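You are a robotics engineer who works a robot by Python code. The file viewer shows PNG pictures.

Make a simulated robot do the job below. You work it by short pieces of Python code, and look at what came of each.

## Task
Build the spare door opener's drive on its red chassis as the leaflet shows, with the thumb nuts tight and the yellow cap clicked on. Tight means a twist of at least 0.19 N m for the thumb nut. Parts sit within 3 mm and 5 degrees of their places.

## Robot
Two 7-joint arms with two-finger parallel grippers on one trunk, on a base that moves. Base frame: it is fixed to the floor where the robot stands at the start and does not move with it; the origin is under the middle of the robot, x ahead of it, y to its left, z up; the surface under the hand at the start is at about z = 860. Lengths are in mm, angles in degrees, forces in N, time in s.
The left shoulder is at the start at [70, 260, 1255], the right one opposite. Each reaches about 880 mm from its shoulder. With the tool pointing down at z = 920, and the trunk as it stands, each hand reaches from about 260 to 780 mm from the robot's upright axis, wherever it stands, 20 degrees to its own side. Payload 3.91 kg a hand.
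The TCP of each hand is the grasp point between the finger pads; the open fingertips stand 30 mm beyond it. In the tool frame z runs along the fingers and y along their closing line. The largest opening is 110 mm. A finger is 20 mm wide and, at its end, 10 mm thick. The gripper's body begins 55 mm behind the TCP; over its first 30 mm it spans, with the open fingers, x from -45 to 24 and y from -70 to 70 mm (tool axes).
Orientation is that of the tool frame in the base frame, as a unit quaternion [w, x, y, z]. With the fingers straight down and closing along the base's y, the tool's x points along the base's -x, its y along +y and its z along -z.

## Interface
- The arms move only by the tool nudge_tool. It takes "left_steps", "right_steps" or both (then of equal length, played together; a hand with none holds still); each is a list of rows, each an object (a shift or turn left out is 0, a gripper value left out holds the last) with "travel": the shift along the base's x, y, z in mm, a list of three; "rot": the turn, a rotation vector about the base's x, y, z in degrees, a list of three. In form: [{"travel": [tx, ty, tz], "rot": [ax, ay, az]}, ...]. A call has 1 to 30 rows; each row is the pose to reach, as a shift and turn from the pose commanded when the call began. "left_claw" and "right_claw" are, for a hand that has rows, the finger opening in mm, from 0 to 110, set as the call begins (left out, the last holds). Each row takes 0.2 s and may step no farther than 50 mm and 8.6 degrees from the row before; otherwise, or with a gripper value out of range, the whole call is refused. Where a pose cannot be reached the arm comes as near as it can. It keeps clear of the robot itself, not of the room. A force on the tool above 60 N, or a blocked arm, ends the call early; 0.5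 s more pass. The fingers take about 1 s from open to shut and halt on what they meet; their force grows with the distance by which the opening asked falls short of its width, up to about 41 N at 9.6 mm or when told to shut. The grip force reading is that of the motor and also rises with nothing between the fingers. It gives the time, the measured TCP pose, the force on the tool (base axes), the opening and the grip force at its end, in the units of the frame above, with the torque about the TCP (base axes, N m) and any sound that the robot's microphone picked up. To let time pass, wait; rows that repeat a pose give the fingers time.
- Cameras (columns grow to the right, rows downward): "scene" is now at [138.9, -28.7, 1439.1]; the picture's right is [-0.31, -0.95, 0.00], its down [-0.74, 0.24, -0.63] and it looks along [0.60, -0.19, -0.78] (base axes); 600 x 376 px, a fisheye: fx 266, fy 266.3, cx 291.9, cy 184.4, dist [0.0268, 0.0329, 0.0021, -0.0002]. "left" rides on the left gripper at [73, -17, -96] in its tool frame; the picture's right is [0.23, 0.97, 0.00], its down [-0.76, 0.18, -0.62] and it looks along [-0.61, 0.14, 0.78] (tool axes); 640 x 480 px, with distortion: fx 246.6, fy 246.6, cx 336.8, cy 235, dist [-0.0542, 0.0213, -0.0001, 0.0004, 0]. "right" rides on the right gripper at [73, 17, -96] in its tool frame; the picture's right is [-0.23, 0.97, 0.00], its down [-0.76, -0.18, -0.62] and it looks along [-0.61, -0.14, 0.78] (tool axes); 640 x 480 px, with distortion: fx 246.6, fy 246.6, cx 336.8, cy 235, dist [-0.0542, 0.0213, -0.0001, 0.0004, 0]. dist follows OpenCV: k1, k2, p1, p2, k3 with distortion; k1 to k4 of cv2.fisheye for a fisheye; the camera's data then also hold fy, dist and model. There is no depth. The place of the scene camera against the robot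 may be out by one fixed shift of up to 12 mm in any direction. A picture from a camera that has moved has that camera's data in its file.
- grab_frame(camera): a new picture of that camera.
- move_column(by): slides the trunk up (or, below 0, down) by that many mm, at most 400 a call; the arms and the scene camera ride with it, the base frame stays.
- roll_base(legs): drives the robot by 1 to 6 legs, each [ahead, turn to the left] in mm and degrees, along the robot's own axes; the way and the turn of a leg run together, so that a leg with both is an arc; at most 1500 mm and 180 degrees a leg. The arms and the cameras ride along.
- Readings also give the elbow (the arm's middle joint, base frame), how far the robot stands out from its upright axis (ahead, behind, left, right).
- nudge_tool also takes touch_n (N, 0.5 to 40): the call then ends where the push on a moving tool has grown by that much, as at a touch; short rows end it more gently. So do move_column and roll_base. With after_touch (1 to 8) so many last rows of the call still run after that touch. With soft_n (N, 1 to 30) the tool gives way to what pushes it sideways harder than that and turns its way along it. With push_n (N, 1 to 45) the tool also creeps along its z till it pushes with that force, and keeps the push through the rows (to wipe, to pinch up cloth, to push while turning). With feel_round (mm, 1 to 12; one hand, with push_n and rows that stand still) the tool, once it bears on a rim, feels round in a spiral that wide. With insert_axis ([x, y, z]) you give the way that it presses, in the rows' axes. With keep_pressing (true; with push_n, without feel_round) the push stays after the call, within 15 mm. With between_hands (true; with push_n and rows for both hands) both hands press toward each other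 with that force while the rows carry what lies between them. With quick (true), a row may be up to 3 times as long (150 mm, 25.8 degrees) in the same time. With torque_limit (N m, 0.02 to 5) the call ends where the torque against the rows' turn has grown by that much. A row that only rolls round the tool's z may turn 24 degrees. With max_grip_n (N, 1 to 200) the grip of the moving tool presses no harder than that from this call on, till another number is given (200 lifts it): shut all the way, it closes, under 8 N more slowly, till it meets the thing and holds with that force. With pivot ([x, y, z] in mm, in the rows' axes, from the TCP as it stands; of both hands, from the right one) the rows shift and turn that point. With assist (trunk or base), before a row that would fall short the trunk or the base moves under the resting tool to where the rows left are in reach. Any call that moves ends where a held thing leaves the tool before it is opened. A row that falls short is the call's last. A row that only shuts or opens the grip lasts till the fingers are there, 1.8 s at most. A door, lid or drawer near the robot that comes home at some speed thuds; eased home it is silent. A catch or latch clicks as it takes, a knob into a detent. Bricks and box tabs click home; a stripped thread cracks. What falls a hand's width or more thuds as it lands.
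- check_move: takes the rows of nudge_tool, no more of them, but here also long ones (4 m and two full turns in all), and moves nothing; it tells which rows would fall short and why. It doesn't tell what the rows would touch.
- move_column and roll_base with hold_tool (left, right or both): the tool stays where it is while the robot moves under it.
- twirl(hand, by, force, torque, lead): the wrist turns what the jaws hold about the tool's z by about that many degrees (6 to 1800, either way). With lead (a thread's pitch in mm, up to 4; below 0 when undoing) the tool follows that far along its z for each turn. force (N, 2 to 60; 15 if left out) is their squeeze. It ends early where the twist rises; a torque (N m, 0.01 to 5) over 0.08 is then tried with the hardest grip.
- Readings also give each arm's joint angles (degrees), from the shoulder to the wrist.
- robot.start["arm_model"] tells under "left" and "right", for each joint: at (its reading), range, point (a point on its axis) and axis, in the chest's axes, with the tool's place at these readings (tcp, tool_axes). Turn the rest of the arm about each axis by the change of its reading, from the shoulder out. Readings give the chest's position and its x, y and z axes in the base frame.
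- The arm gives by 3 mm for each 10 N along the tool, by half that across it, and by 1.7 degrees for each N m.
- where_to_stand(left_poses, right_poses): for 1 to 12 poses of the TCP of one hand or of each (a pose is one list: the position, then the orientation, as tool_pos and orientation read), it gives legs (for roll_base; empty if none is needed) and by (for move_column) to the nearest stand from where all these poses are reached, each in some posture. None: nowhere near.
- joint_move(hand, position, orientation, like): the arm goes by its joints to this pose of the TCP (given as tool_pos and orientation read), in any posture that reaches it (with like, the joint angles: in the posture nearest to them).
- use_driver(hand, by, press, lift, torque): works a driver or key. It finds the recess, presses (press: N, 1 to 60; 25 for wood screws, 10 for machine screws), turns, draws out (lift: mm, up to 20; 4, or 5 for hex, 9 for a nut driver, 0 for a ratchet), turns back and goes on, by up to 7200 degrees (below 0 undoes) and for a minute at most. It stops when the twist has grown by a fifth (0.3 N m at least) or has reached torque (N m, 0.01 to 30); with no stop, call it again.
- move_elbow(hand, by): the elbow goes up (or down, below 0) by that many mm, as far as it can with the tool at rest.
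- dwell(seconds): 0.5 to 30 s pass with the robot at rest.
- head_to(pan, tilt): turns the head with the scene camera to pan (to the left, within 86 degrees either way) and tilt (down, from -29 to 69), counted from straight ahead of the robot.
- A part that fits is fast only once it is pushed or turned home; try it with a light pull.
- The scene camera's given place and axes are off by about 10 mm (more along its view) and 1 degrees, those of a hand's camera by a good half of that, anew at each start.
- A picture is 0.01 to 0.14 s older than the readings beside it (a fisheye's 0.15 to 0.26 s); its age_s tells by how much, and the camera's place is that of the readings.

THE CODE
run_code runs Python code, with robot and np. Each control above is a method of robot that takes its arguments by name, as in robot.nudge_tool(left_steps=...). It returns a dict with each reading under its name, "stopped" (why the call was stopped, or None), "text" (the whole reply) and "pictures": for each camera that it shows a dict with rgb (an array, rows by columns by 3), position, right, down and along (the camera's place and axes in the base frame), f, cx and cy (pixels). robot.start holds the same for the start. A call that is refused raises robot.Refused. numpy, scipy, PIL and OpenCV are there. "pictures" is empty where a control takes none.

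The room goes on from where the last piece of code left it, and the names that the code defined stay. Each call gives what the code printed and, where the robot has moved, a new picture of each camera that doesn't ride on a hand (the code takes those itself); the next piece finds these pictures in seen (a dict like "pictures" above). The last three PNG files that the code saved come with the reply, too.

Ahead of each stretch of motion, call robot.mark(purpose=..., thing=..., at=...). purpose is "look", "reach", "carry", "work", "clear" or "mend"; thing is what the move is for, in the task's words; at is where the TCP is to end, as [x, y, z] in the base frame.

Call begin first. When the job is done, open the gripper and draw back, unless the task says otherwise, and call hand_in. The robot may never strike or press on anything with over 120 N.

Request:
begin()

```text
The code runs in /workdir/runs/start0.
time_s: 0.0
left_tool_pos: [568.6, 195.3, 1190.4]
left_orientation: [0.0, -0.001, 1.0, 0.0]
left_contact_force: [0.1, 0.0, 0.4]
left_wrist_torque: [0.0, -0.04, 0.04]
left_grip_width: 109.8
left_grip_force: 0.0
left_joint angles: [123.9, 18.8, -112.6, 83.5, -83.7, 32.8, 150.2]
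left_elbow: [381.0, 356.3, 1451.4]
right_tool_pos: [457.3, -316.0, 1237.6]
right_orientation: [0.0, 0.0, 1.0, 0.0]
right_contact_force: [0.6, 0.2, -0.1]
right_wrist_torque: [0.02, -0.01, -0.02]
right_grip_width: 109.8
right_grip_force: 0.1
right_joint angles: [-27.9, 146.7, 41.4, 111.5, -66.1, 42.6, 155.3]
right_elbow: [245.5, -451.8, 1535.4]
trunk travel left (down, up): [-765.0, 175.0]
robot x, y, heading: [2.9, 0.5, 0.1]
stands out: [620.0, 284.0, 434.0, 531.0]
chest position: [0.3, -1.2, 1255.8]
chest axes: [[1.0, 0.0, -0.0002], [0.0, 1.0, 0.0001], [0.0002, -0.0001, 1.0]]
head pan, tilt: [-17.9, 51.0]
at 0 s; pictures: scene
```

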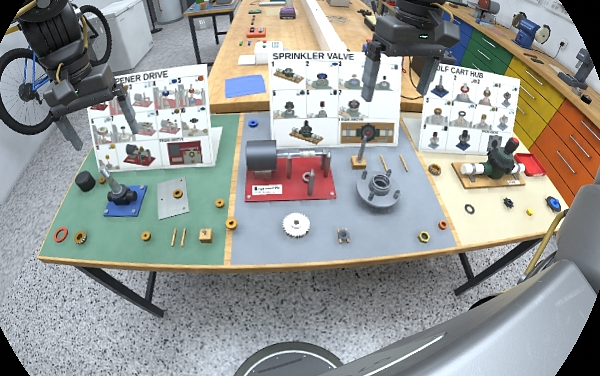

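```python
from PIL import Image
import cv2
print(robot.start.keys())
def save(name, rgb, s=1, box=None):
    im=Image.fromarray(rgb)
    if box: im=im.crop(box)
    if s!=1: im=im.resize((int(im.width*s),int(im.height*s)),Image.LANCZOS)
    im.save(name)
P={}
for c in ['scene','left','right']:
    r=robot.grab_frame(camera=c)
    p=r['pictures'][c]; P[c+'0']=p
    print({k:v for k,v in p.items() if k!='rgb'})
    save(c+'.png',p['rgb'],3 if c=='scene' else 2)
print(robot.start['arm_model'])
```

```text
dict_keys(['stopped', 'text', 'time_s', 'left_tool_pos', 'left_orientation', 'left_contact_force', 'left_wrist_torque', 'left_grip_width', 'left_grip_force', 'left_joint angles', 'left_elbow', 'right_tool_pos', 'right_orientation', 'right_contact_force', 'right_wrist_torque', 'right_grip_width', 'right_grip_force', 'right_joint angles', 'right_elbow', 'trunk travel left (down, up)', 'robot x, y, heading', 'stands out', 'chest position', 'chest axes', 'head pan, tilt', 'pictures', 'arm_model'])
{'position': array([ 138.9,  -28.7, 1439.1]), 'right': array([-0.3069, -0.9517,  0.    ]), 'down': array([-0.7396,  0.2385, -0.6294]), 'along': array([ 0.599 , -0.1931, -0.7771]), 'f': 266.0, 'cx': 291.9, 'cy': 184.4, 'fy': 266.3, 'dist': array([ 0.0268,  0.0329,  0.0021, -0.0002]), 'model': 'fisheye', 'age_s': 0.23}
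{'position': array([ 497.1,  177.1, 1285.7]), 'right': array([-2.269e-01,  9.739e-01,  5.000e-04]), 'down': array([0.7619, 0.1771, 0.6229]), 'along': array([ 0.6066,  0.1417, -0.7822]), 'f': 246.6, 'cx': 336.8, 'cy': 235.0, 'fy': 246.6, 'dist': array([-0.0542,  0.0213, -0.0001,  0.0004,  0.    ]), 'model': 'radial', 'age_s': 0.026}
{'position': array([ 386.9, -299.3, 1333.8]), 'right': array([ 2.269e-01,  9.739e-01, -2.000e-04]), 'down': array([ 0.7626, -0.1777,  0.6219]), 'along': array([ 0.6056, -0.1413, -0.7831]), 'f': 246.6, 'cx': 336.8, 'cy': 235.0, 'fy': 246.6, 'dist': array([-0.0542,  0.0213, -0.0001,  0.0004,  0.    ]), 'model': 'radial', 'age_s': 0.052}
{'left': {'at': [123.86, 18.78, -112.57, 83.55, -83.65, 32.77, 150.19], 'range': [[-66.0, 170.0], [-23.0, 147.0], [-147.0, 147.0], [2.0, 144.0], [-84.0, 84.0], [-115.0, 115.0], [-172.0, 172.0]], 'point': [[69.8, 187.9, 0.1], [69.8, 260.2, 0.1], [159.0, 296.8, 60.0], [381.5, 354.9, 195.0], [530.9, 174.7, 190.2], [567.3, 195.6, 125.1], [567.3, 195.6, 70.1]], 'axis': [[0.0, -1.0, 0.0001], [-0.5573, 0.0001, 0.8303], [-0.7861, -0.3219, -0.5276], [0.412, 0.3634, -0.8356], [-0.7294, -0.4182, -0.5415], [-0.4972, 0.8676, -0.0002], [-0.0003, 0.0001, 1.0]], 'slides': [False, False, False, False, False, False, False], 'tcp': [567.4, 195.5, -64.9], 'tool_axes': [[-1.0, -0.0001, -0.0003], [-0.0001, 1.0, -0.0001], [0.0003, -0.0001, -1.0]]}, 'right': {'at': [-27.86, 146.68, 41.4, 111.53, -66.07, 42.57, 155.3], 'range': [[-66.0, 170.0], [-23.0, 147.0], [-147.0, 147.0], [2.0, 144.0], [-84.0, 84.0], [-115.0, 115.0], [-172.0, 172.0]], 'point': [[69.8, -187.7, 0.1], [69.8, -260.1, 0.1], [114.1, -322.4, 84.0], [243.3, -450.8, 278.8], [410.6, -294.3, 230.5], [458.3, -316.2, 173.4], [458.3, -316.2, 118.4]], 'axis': [[0.0, -1.0, 0.0001],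 [-0.8842, 0.0, 0.4671], [0.3903, -0.5493, 0.7389], [-0.3922, 0.6269, 0.6732], [0.6688, -0.3082, 0.6766], [0.4182, 0.9083, 0.0003], [0.0002, 0.0003, -1.0]], 'slides': [False, False, False, False, False, False, False], 'tcp': [458.3, -316.2, -16.6], 'tool_axes': [[-1.0, 0.0003, -0.0002], [0.0003, 1.0, 0.0003], [0.0002, 0.0003, -1.0]]}}
at 0 s; pictures: scene.png, left.png, right.png
```

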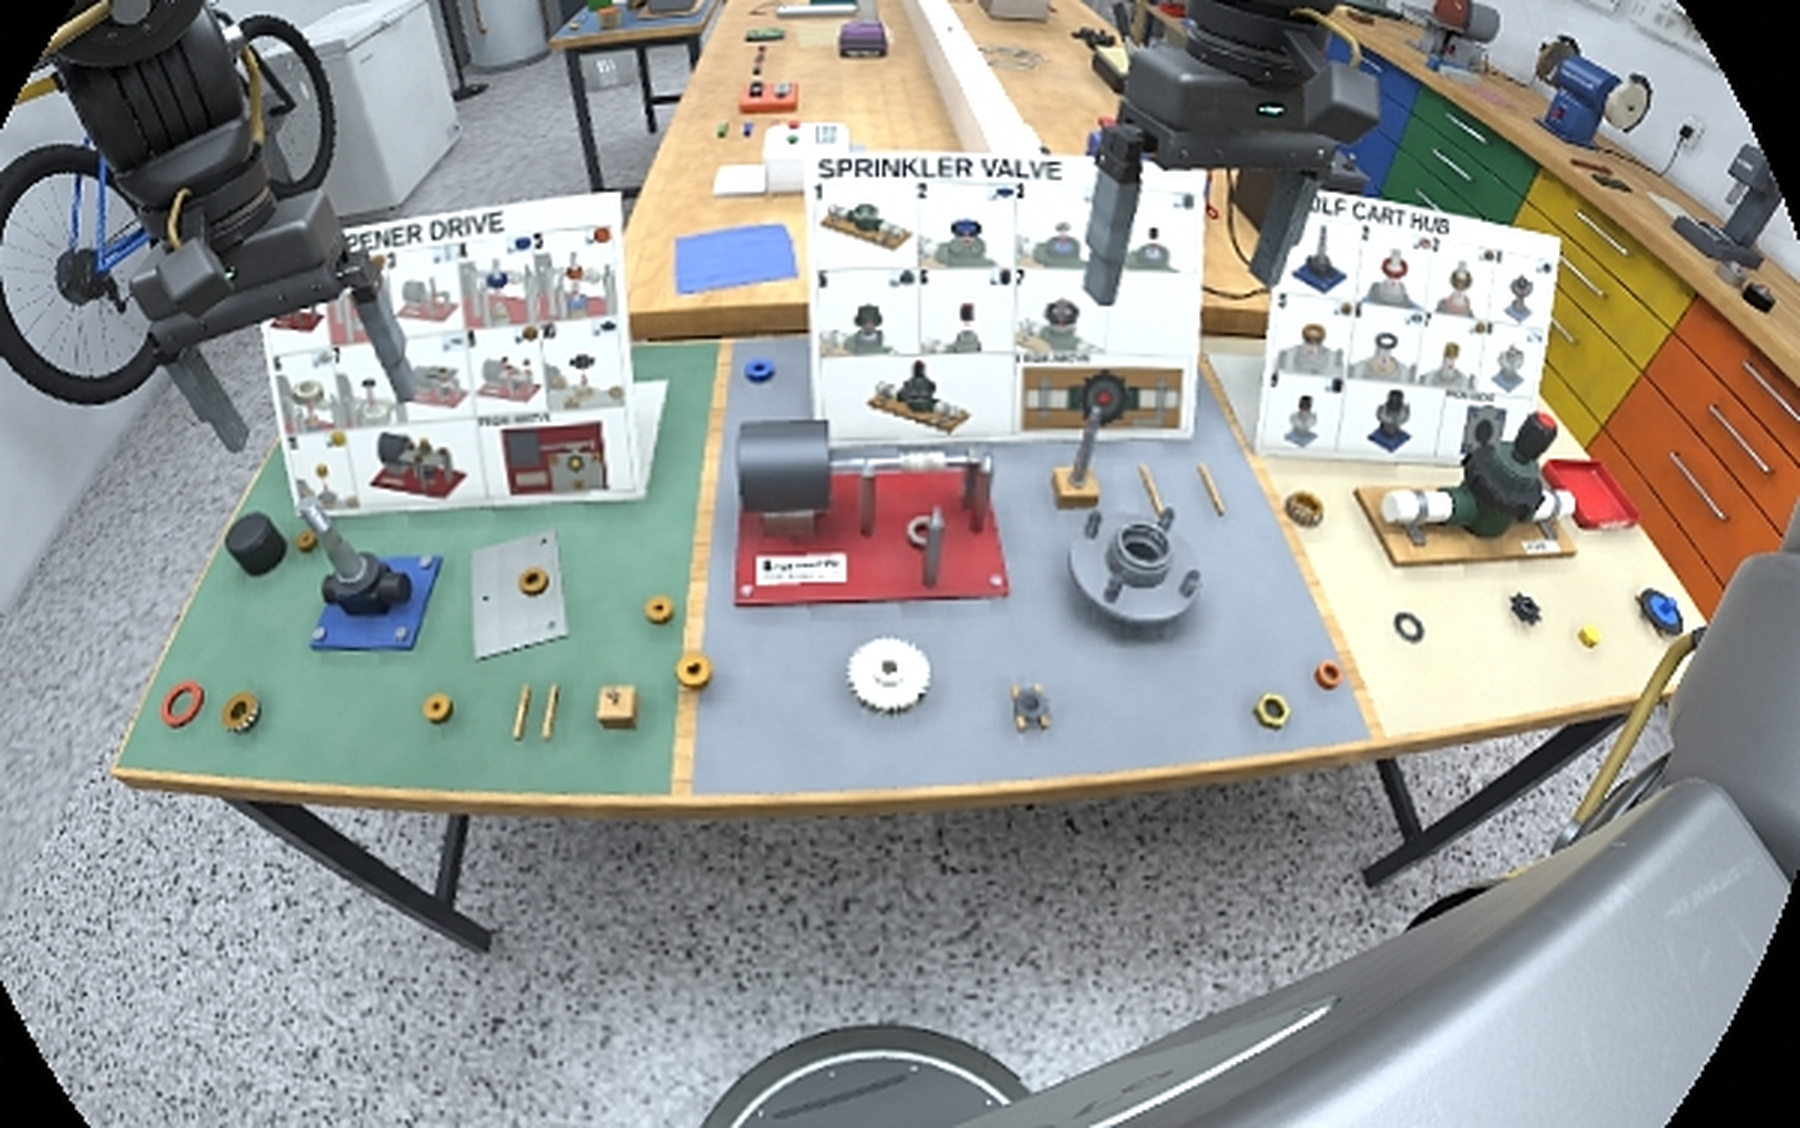

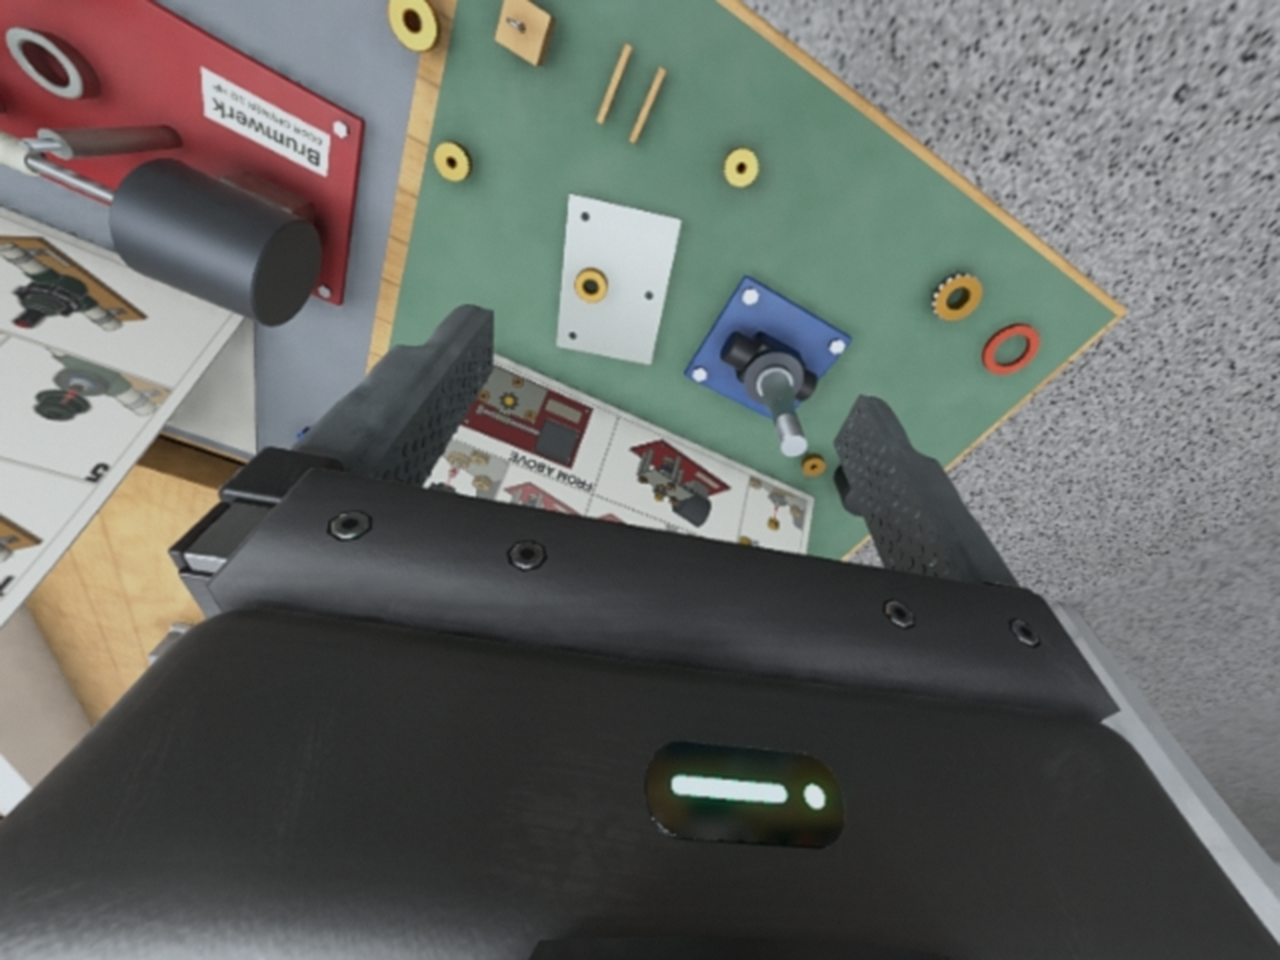

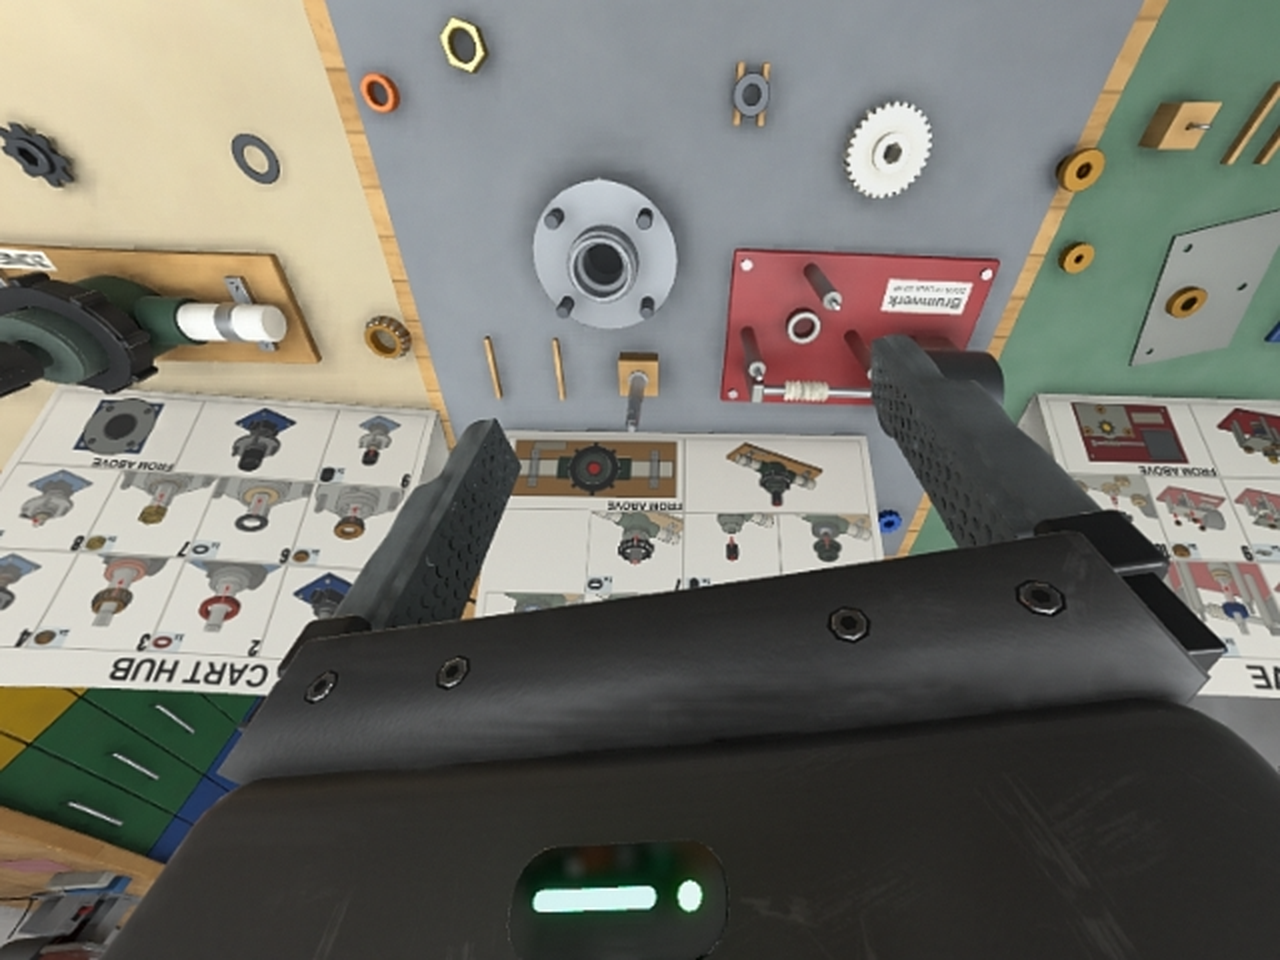

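```python
from scipy.spatial.transform import Rotation as Rot
from PIL import ImageDraw
def Kof(p): return np.array([[p['f'],0,p['cx']],[0,p['fy'],p['cy']],[0,0,1.]])
def Rof(p): return np.array([p['right'],p['down'],p['along']])
def proj(p,X):
    X=np.asarray(X,float); sh=X.shape[:-1]
    c=(X.reshape(-1,3)-p['position'])@Rof(p).T
    d=p['dist']
    if p['model']=='fisheye':
        r=np.hypot(c[:,0],c[:,1])+1e-12; th=np.arctan2(r,c[:,2])
        td=th*(1+d[0]*th**2+d[1]*th**4+d[2]*th**6+d[3]*th**8)
        u=p['f']*td*c[:,0]/r+p['cx']; v=p['fy']*td*c[:,1]/r+p['cy']
    else:
        z=np.maximum(c[:,2],1e-3)
        x=c[:,0]/z;y=c[:,1]/z;r2=x*x+y*y
        k=1+d[0]*r2+d[1]*r2*r2+d[4]*r2**3
        u=p['f']*(x*k+2*d[2]*x*y+d[3]*(r2+2*x*x))+p['cx']
        v=p['fy']*(y*k+d[2]*(r2+2*y*y)+2*d[3]*x*y)+p['cy']
    return np.stack([u,v],-1).reshape(*sh,2)
def ray(p,uv):
    uv=np.array(uv,float).reshape(-1,1,2)
    if p['model']=='fisheye':
        n=cv2.fisheye.undistortPoints(uv,Kof(p),np.array(p['dist']))
    else:
        n=cv2.undistortPointsIter(uv,Kof(p),np.array(p['dist']),None,None,(3,100,1e-9))
    n=n.reshape(-1,2); d=np.c_[n,np.ones(len(n))]@Rof(p)
    d/=np.linalg.norm(d,axis=1,keepdims=True)
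    return d if len(d)>1 else d[0]
def onz(p,uv,z):
    d=ray(p,uv); 
    if d.ndim==1: return p['position']+d*(z-p['position'][2])/d[2]
    return p['position']+d*((z-p['position'][2])/d[:,2])[:,None]
def tri(obs):
    A=np.zeros((3,3));b=np.zeros(3)
    for p,uv in obs:
        d=ray(p,uv);M=np.eye(3)-np.outer(d,d);A+=M;b+=M@p['position']
    X=np.linalg.solve(A,b)
    return X,[np.round(proj(p,X)-uv,1) for p,uv in obs]
def ortho(p,z,xr,yr,s=2,grid=50,name=None):
    xs=np.arange(xr[1],xr[0],-1/s); ys=np.arange(yr[1],yr[0],-1/s)
    Y,X=np.meshgrid(ys,xs)
    uv=proj(p,np.stack([X,Y,np.full_like(X,z)],-1)).astype(np.float32)
    im=cv2.remap(p['rgb'],uv[...,0],uv[...,1],cv2.INTER_CUBIC)
    im=Image.fromarray(im);d=ImageDraw.Draw(im,'RGBA')
    if grid:
        for x in range(int(np.ceil(xr[0]/grid)*grid),int(xr[1])+1,grid):
            d.line([(0,(xr[1]-x)*s),(im.width,(xr[1]-x)*s)],fill=(0,255,255,60));d.text((2,(xr[1]-x)*s),str(x),fill=(255,0,255,255))
        for y in range(int(np.ceil(yr[0]/grid)*grid),int(yr[1])+1,grid):
            d.line([((yr[1]-y)*s,0),((yr[1]-y)*s,im.height)],fill=(0,255,255,60));d.text(((yr[1]-y)*s,2),str(y),fill=(255,0,255,255))
    if name: im.save(name)
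    return im
np.set_printoptions(precision=2,suppress=True)
ortho(P['scene0'],860,(50,850),(-850,550),1.2,name='o1.png')
ortho(P['right0'],860,(50,850),(-850,550),1.2,name='o2.png')
ortho(P['left0'],860,(50,850),(-850,550),1.2,name='o3.png')
s=P['scene0']
for uv in [(297/3,517/3),(636/3,497/3)]: print(onz(s,uv,860))
```

```text
[841.97 448.   860.  ]
[730.68  37.82 860.  ]
at 0 s; pictures: o1.png, o2.png, o3.png
```

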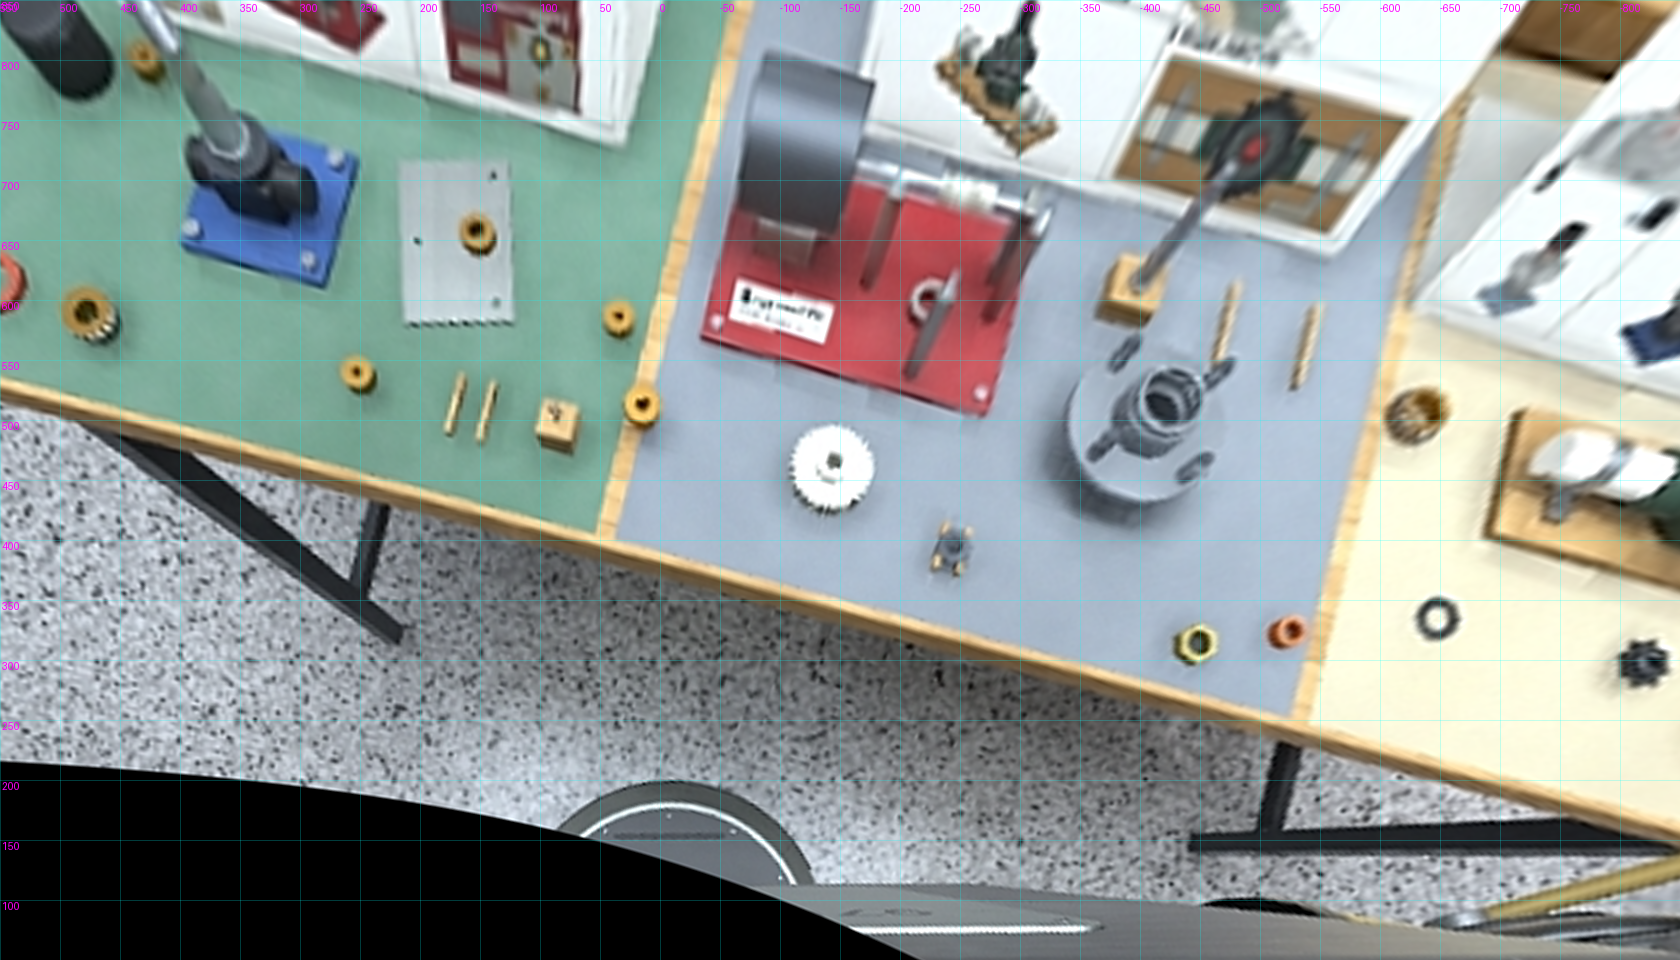

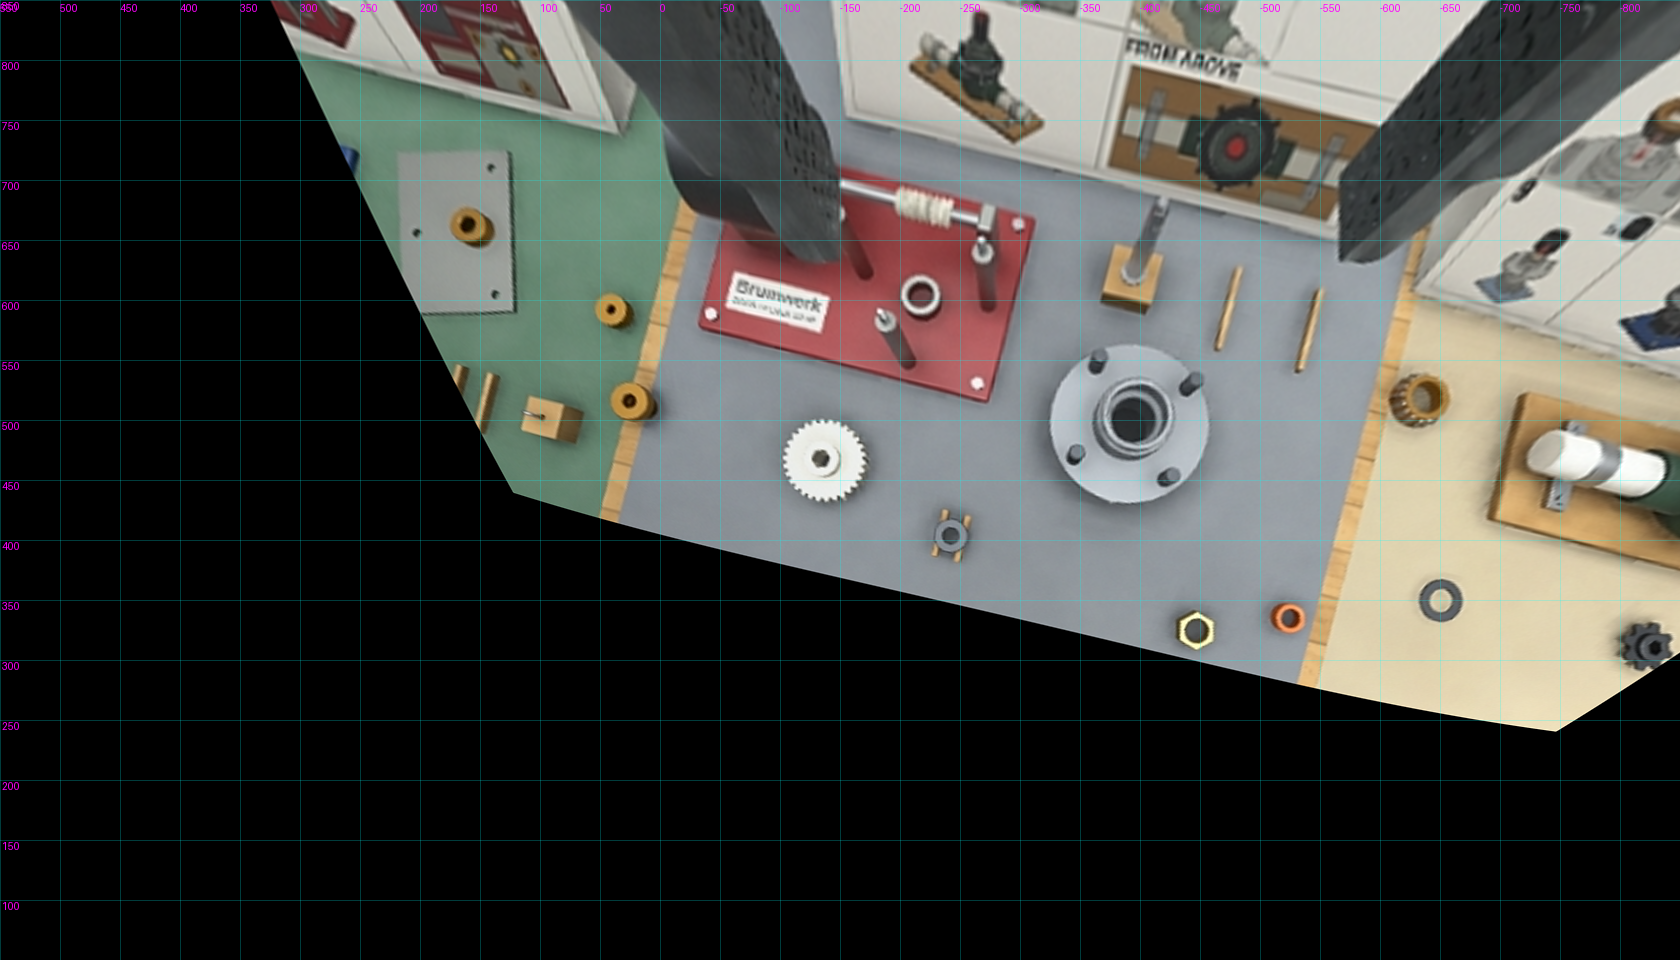

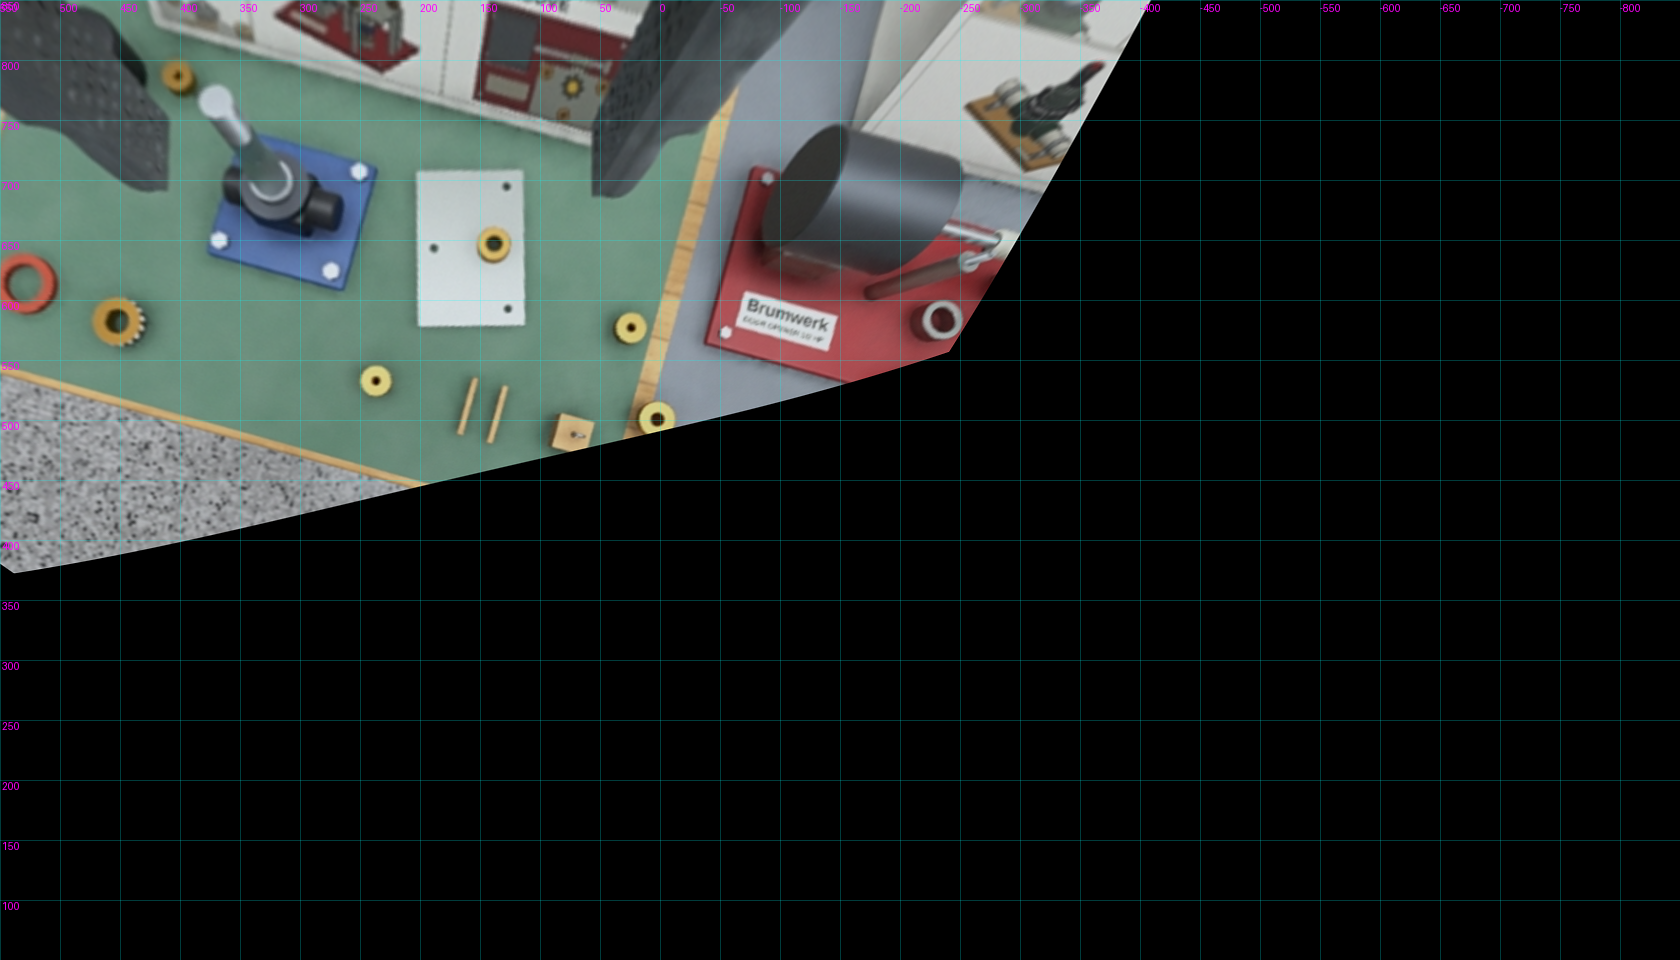

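```python
s=P['scene0']
A=np.array([838,435,860.]);B=np.array([733,35,860.])
e=(B-A)/np.linalg.norm(B-A)
d=ray(s,(620/3,193/3)); t=((B-s['position'])@e)/(d@e); T=s['position']+t*d
print(T,np.linalg.norm(T-B),np.linalg.norm(B-A),np.degrees(np.arcsin((T-B)[2]/np.linalg.norm(T-B))))
save('a.png',s['rgb'],8,(80,55,230,180))
r=robot.grab_frame(camera='left'); print(r.keys()); print(r['text'])
```

```text
[ 909.29  -11.28 1106.  ] 306.1631559244573 413.5516896350443 53.464288232446066
dict_keys(['stopped', 'text', 'taken', 'pictures'])
taken
at 0 s; pictures: a.png
```

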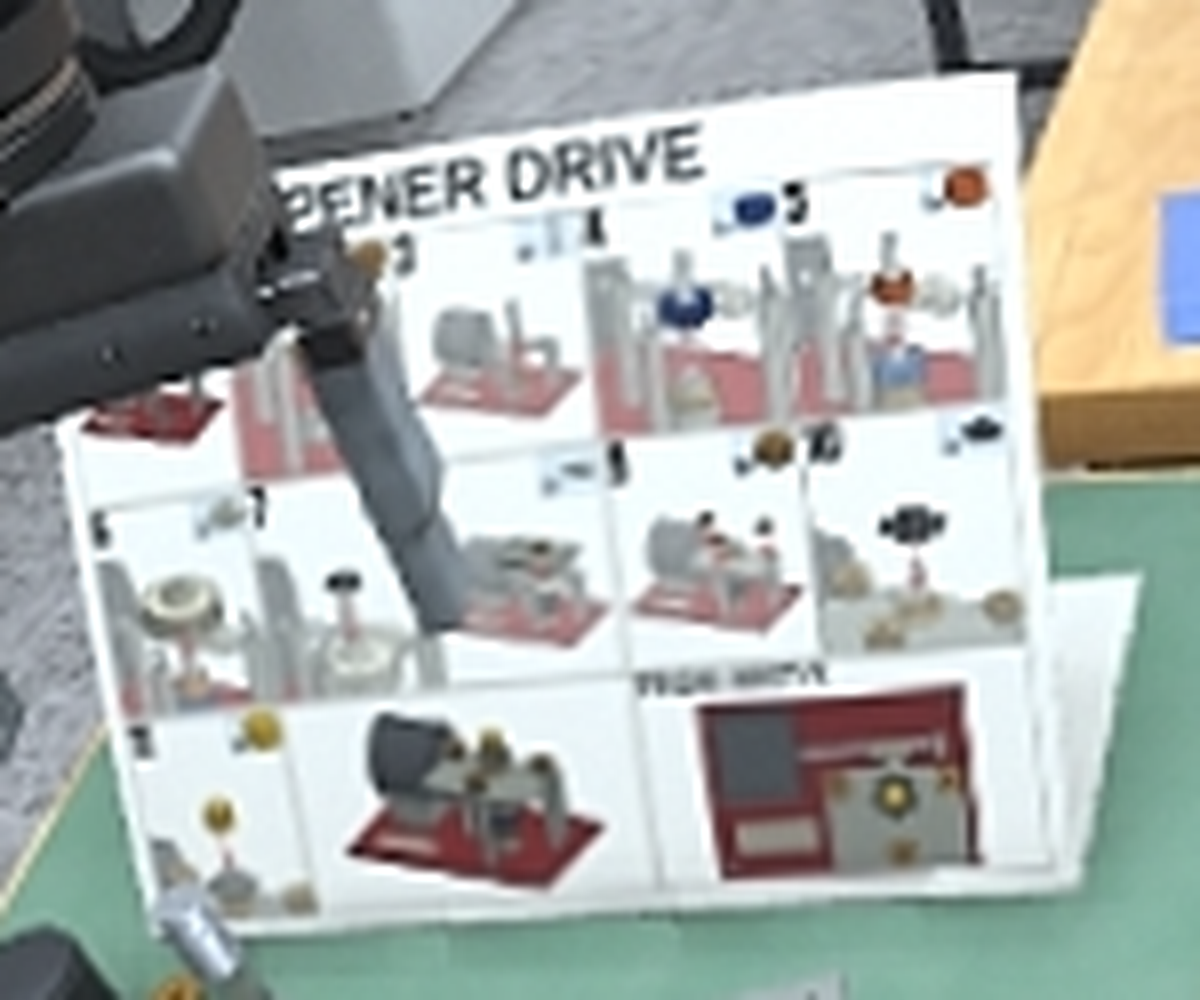

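```python
from scipy.spatial.transform import Slerp
R0=Rot.from_matrix(np.diag([-1.,1,-1]))
def Rz(a): return Rot.from_euler('z',a,degrees=True)
def Ry(a): return Rot.from_euler('y',a,degrees=True)
def Rx(a): return Rot.from_euler('x',a,degrees=True)
def RT(yaw=0,tilt=0,roll=0): return Rz(yaw)*Ry(-tilt)*Rz(roll)*R0
def q2R(q): return Rot.from_quat([q[1],q[2],q[3],q[0]])
def R2q(R): q=R.as_quat(); return [float(q[3]),float(q[0]),float(q[1]),float(q[2])]
ST=dict(robot.start)
def upd(r):
    ST.update({k:v for k,v in r.items() if k!='pictures'}); return r
def pos(h): return np.array(ST[h+'_tool_pos'],float)
def ori(h): return q2R(ST[h+'_orientation'])
def yawof(R):
    m=(R*R0.inv()).as_matrix(); return np.degrees(np.arctan2(m[1,0],m[0,0]))
def path_rows(p0,Rs,wps,v=45,w=8.0,blend=40,ease=True):
    # wps: list of (pos,Rot or None); rounded corners, eased ends
    ps=[np.array(p0,float)];rs=[Rs]
    for p,R in wps:
        ps.append(np.array(p,float)); rs.append(R if R is not None else rs[-1])
    seg=[max(np.linalg.norm(ps[i+1]-ps[i])/v,np.degrees((rs[i+1]*rs[i].inv()).magnitude())/w,1e-3) for i in range(len(wps))]
    T=np.r_[0,np.cumsum(seg)]; sl=Slerp(T,Rot.concatenate(rs)); ps=np.array(ps)
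    def lin(t): return np.array([np.interp(t,T,ps[:,k]) for k in range(3)])
    def pp(t):
        for i in range(1,len(T)-1):
            b=min(blend/v,seg[i-1]*0.45,seg[i]*0.45)
            if b>0 and abs(t-T[i])<b:
                u=(t-T[i]+b)/(2*b); return (1-u)**2*lin(T[i]-b)+2*u*(1-u)*ps[i]+u*u*lin(T[i]+b)
        return lin(t)
    tot=T[-1]
    if ease and tot>1.0:
        n=int(np.ceil(tot+1.0)); wt=np.ones(n); wt[0]=wt[-1]=0.5
    else:
        n=max(1,int(np.ceil(tot))); wt=np.ones(n)
    ts=np.minimum(np.cumsum(wt)/wt.sum()*tot,tot)
    return [(pp(t),sl(t)) for t in ts]
def mkrows(poses,p0,Rs):
    return [{'travel':[float(x) for x in (p-p0)],'rot':[float(x) for x in (R*Rs.inv()).as_rotvec(degrees=True)]} for p,R in poses]
def brief(r,h):
    print(h,'t',r.get('time_s'),'pos',r[h+'_tool_pos'],'yaw %.1f'%yawof(ori(h)),'z',ori(h).as_matrix()[:,2].round(3).tolist(),'F',r[h+'_contact_force'],'T',r[h+'_wrist_torque'],'w',r[h+'_grip_width'],'gf',r[h+'_grip_force'],'J',r[h+'_joint angles'],'stop',r['stopped'])
    known=set(robot.start.keys())
    for k,v in r.items():
        if k not in known: print('   ',k,':',v)
def go(h,wps,claw=None,v=45,w=8.0,blend=40,quiet=False,**kw):
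    p0,Rs=pos(h),ori(h)
    poses=path_rows(p0,Rs,wps,v,w,blend)
    while poses:
        part,poses=poses[:30],poses[30:]
        a={h+'_steps':mkrows(part,p0,Rs)}
        if claw is not None: a[h+'_claw']=claw
        r=upd(robot.nudge_tool(**a,**kw)); p0,Rs=part[-1]
        if r['stopped']: break
    if not quiet: brief(r,h)
    return r
def chk(h,wps):
    p0,Rs=pos(h),ori(h); ps=[];R=Rs
    for p,Rn in wps:
        R=Rn if Rn is not None else R; ps.append((np.array(p,float),R))
    r=robot.check_move(**{h+'_steps':mkrows(ps,p0,Rs)}); print(r['text']); return r
def snap(c,name):
    p=robot.grab_frame(camera=c)['pictures'][c]; p['cam']=c
    if c!='scene': p['tp']=pos(c); p['tR']=ori(c); p['gw']=ST[c+'_grip_width']
    P[name]=p; return p
for c in ['scene','left','right']:
    P[c+'0']['cam']=c
    if c!='scene': P[c+'0']['tp']=pos(c);P[c+'0']['tR']=ori(c)
CAM={'left':np.array([73,-17,-96.]),'right':np.array([73,17,-96.])}
up=(T-B)/np.linalg.norm(T-B); nL=np.cross(e,up); print(e,up,nL)
def leafpt(a,b): return A+e*a+up*b
Rl=RT(-14.7,36,-13)
for a in (110,310):
    c=leafpt(a,175)+nL*200; tp=c-Rl.apply(CAM['left']); print(c,tp,(tp+Rl.apply([0,0,30])-A)@nL)
    chk('left',[(tp,Rl)])
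```

```text
[-0.25 -0.97  0.  ] [ 0.58 -0.15  0.8 ] [-0.78  0.2   0.6 ]
[ 755.41  342.95 1119.67] [ 868.68  313.39 1086.07] 57.31379245871482
left hand would fall short: row 1 (row 1: joint 3 at its end (1 is at the shoulder); short by 18.0 mm and 2.0 degrees; no clear posture reaches the last pose from here; it does with the base 100.0 mm ahead and 0.0 to the left; it does with the tool turned by [6.0, -28.0, 9.0] degrees about the base axes; with assist the robot looks for a place from which the rows are in reach)
[ 704.63  149.51 1119.67] [ 817.9   119.94 1086.07] 57.31379245871479
every row is in reach
at 0 s; pictures: scene
```

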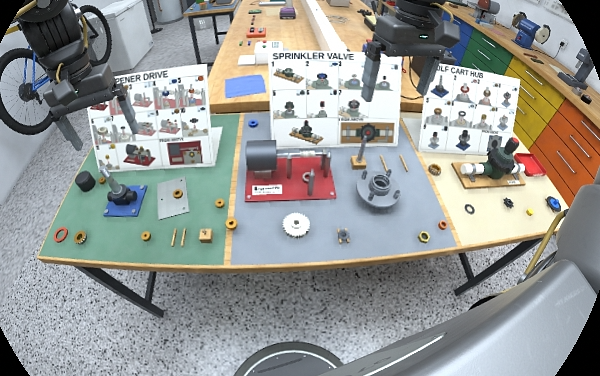

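```python
s=P['scene0']
pts={'blue':(760,370),'nutL':(306,541),'cap':(1590,636),'spr':(1525,608),'orange':(1327,674),'washer':(1030,705),'gear':(888,672),'bush':(693,671),'shaft':(1077,480)}
W={k:onz(s,np.array(v)/3,870) for k,v in pts.items()}
for k,v in W.items(): print(k,v)
def pose(p,R): return [float(x) for x in p]+R2q(R)
for h,k,y in [('left','blue',-15),('right','blue',-15),('left','nutL',0),('right','cap',-60),('right','spr',-60),('right','washer',-15)]:
    r=robot.where_to_stand(**{h+'_poses':[pose(W[k]+[0,0,22],RT(y))]}); print(h,k,r['text'])
```

```text
blue [ 878.49 -126.25  870.  ]
nutL [785.71 419.29 870.  ]
cap [ 231.14 -869.57  870.  ]
spr [ 293.56 -806.06  870.  ]
orange [ 319.94 -513.75  870.  ]
washer [ 388.54 -240.65  870.  ]
gear [ 454.69 -141.14  870.  ]
bush [503.9   14.25 870.  ]
shaft [ 605.77 -393.96  870.  ]
left blue legs: [[0.0, -45.0], [424.3, 0.0], [0.0, 45.0]]
by: 0.0
right blue legs: [[300.0, 0.0]]
by: 0.0
left nutL legs: [[225.0, 0.0]]
by: 0.0
right cap legs: [[0.0, -90.0], [150.0, 0.0], [0.0, 90.0]]
by: 0.0
right spr legs: [[0.0, -90.0], [75.0, 0.0], [0.0, 90.0]]
by: 0.0
right washer legs: []
by: -200.0
at 0 s; pictures: scene
```

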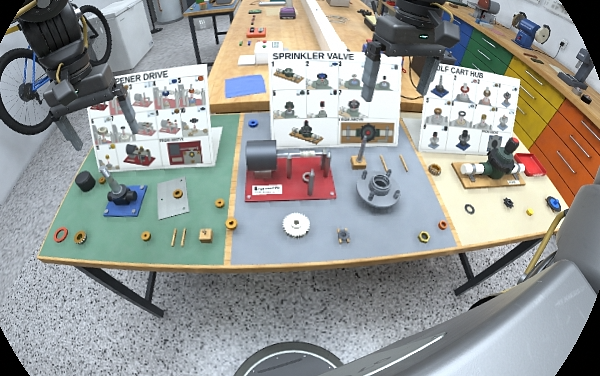

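```python
from scipy.optimize import least_squares
AM=robot.start['arm_model']
def rodr(a,t):
    K=np.array([[0,-a[2],a[1]],[a[2],0,-a[0]],[-a[1],a[0],0]]);return np.eye(3)+np.sin(t)*K+(1-np.cos(t))*K@K
for h in AM:
    AM[h]['ax']=np.array(AM[h]['axis']);AM[h]['ax']/=np.linalg.norm(AM[h]['ax'],axis=1,keepdims=True);AM[h]['pt']=np.array(AM[h]['point'])
def fk(h,q,full=False):
    m=AM[h];R=np.eye(3);t=np.zeros(3);pts=[];axs=[]
    for i in range(7):
        pts.append(R@m['pt'][i]+t);axs.append(R@m['ax'][i])
        Ri=rodr(m['ax'][i],np.radians(q[i]-m['at'][i]));ti=m['pt'][i]-Ri@m['pt'][i]
        t=R@ti+t;R=R@Ri
    p=R@np.array(m['tcp'])+t;Rt=R@np.array(m['tool_axes']).T
    return (p,Rt,np.array(pts),np.array(axs)) if full else (p,Rt)
def ik(h,p,R,base=(0,0,0,1255),q0=None,n=8,margin=3,seed=0):
    Rb=Rz(base[2]).as_matrix();pc=Rb.T@(np.array(p)-[base[0],base[1],base[3]]);Rc=Rb.T@R.as_matrix()
    rg=np.array(AM[h]['range']);lo=rg[:,0]+margin;hi=rg[:,1]-margin;rng=np.random.default_rng(seed);sol=[]
    def f(q):
        a,b=fk(h,q);return np.r_[a-pc,200*Rot.from_matrix(b@Rc.T).as_rotvec()]
    def J(q):
        a,b,pts,axs=fk(h,q,True);return np.r_[np.cross(axs,a-pts).T,200*axs.T]*np.pi/180
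    for i in range(n):
        qs=np.clip(q0 if (i==0 and q0 is not None) else rng.uniform(lo,hi),lo+.01,hi-.01)
        r=least_squares(f,qs,J,bounds=(lo,hi),max_nfev=60)
        sol.append((float(np.linalg.norm(r.fun)),r.x))
    return sol
Rl=RT(-6,38,-13)
for a,dd in ((140,205),(150,210)):
    c=leafpt(a,180)+nL*dd; tp=c-Rl.apply(CAM['left']); print(c,tp,[(tp+Rl.apply([0,y,30])-A)@nL for y in (-65,65)])
    chk('left',[(tp,Rl)])
```

```text
[ 746.78  314.2  1126.67] [ 864.32  301.99 1097.17] [np.float64(60.94660188343209), np.float64(68.77190511731682)]
every row is in reach
[ 740.36  305.55 1129.65] [ 857.89  293.34 1100.14] [np.float64(65.94660188343204), np.float64(73.77190511731678)]
every row is in reach
at 0 s; pictures: scene
```

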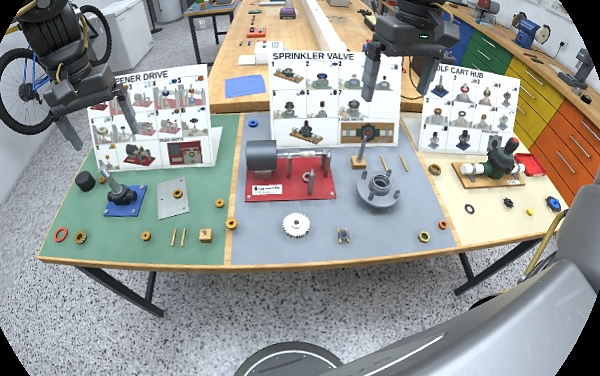

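```python
c=leafpt(140,180)+nL*205; tp=c-Rl.apply(CAM['left'])
robot.mark(purpose='look',thing='leaflet',at=tp.tolist())
go('left',[(tp,Rl)])
def snapavg(c,name,n=4):
    ims=[snap(c,name)['rgb'].astype(np.float32) for i in range(n)]
    P[name]['rgb']=np.clip(np.mean(ims,0)+.5,0,255).astype(np.uint8); return P[name]
p=snapavg('left','leaf1',6)
def leafview(p,ar,br,s,name):
    a,b=np.meshgrid(np.arange(ar[0],ar[1],1/s),np.arange(br[1],br[0],-1/s))
    uv=proj(p,A+a[...,None]*e+b[...,None]*up).astype(np.float32)
    Image.fromarray(cv2.remap(p['rgb'],uv[...,0],uv[...,1],cv2.INTER_LANCZOS4)).save(name)
save('a.png',p['rgb'][::-1,::-1].copy(),2)
leafview(p,(-20,300),(60,300),5,'b.png')
```

```text
left t 2.4 pos [863.6, 302.3, 1097.8] yaw -22.6 z [0.612, -0.059, -0.789] F [0.0, -0.7, 0.1] T [0.0, 0.08, 0.0] w 109.8 gf 0.1 J [96.6, 5.6, -142.9, 14.5, -32.1, 36.8, 116.6] stop None
    left joints allow a turn about the tool's z of : [290.0, -50.0]
at 2 s; pictures: scene, a.png, b.png
```

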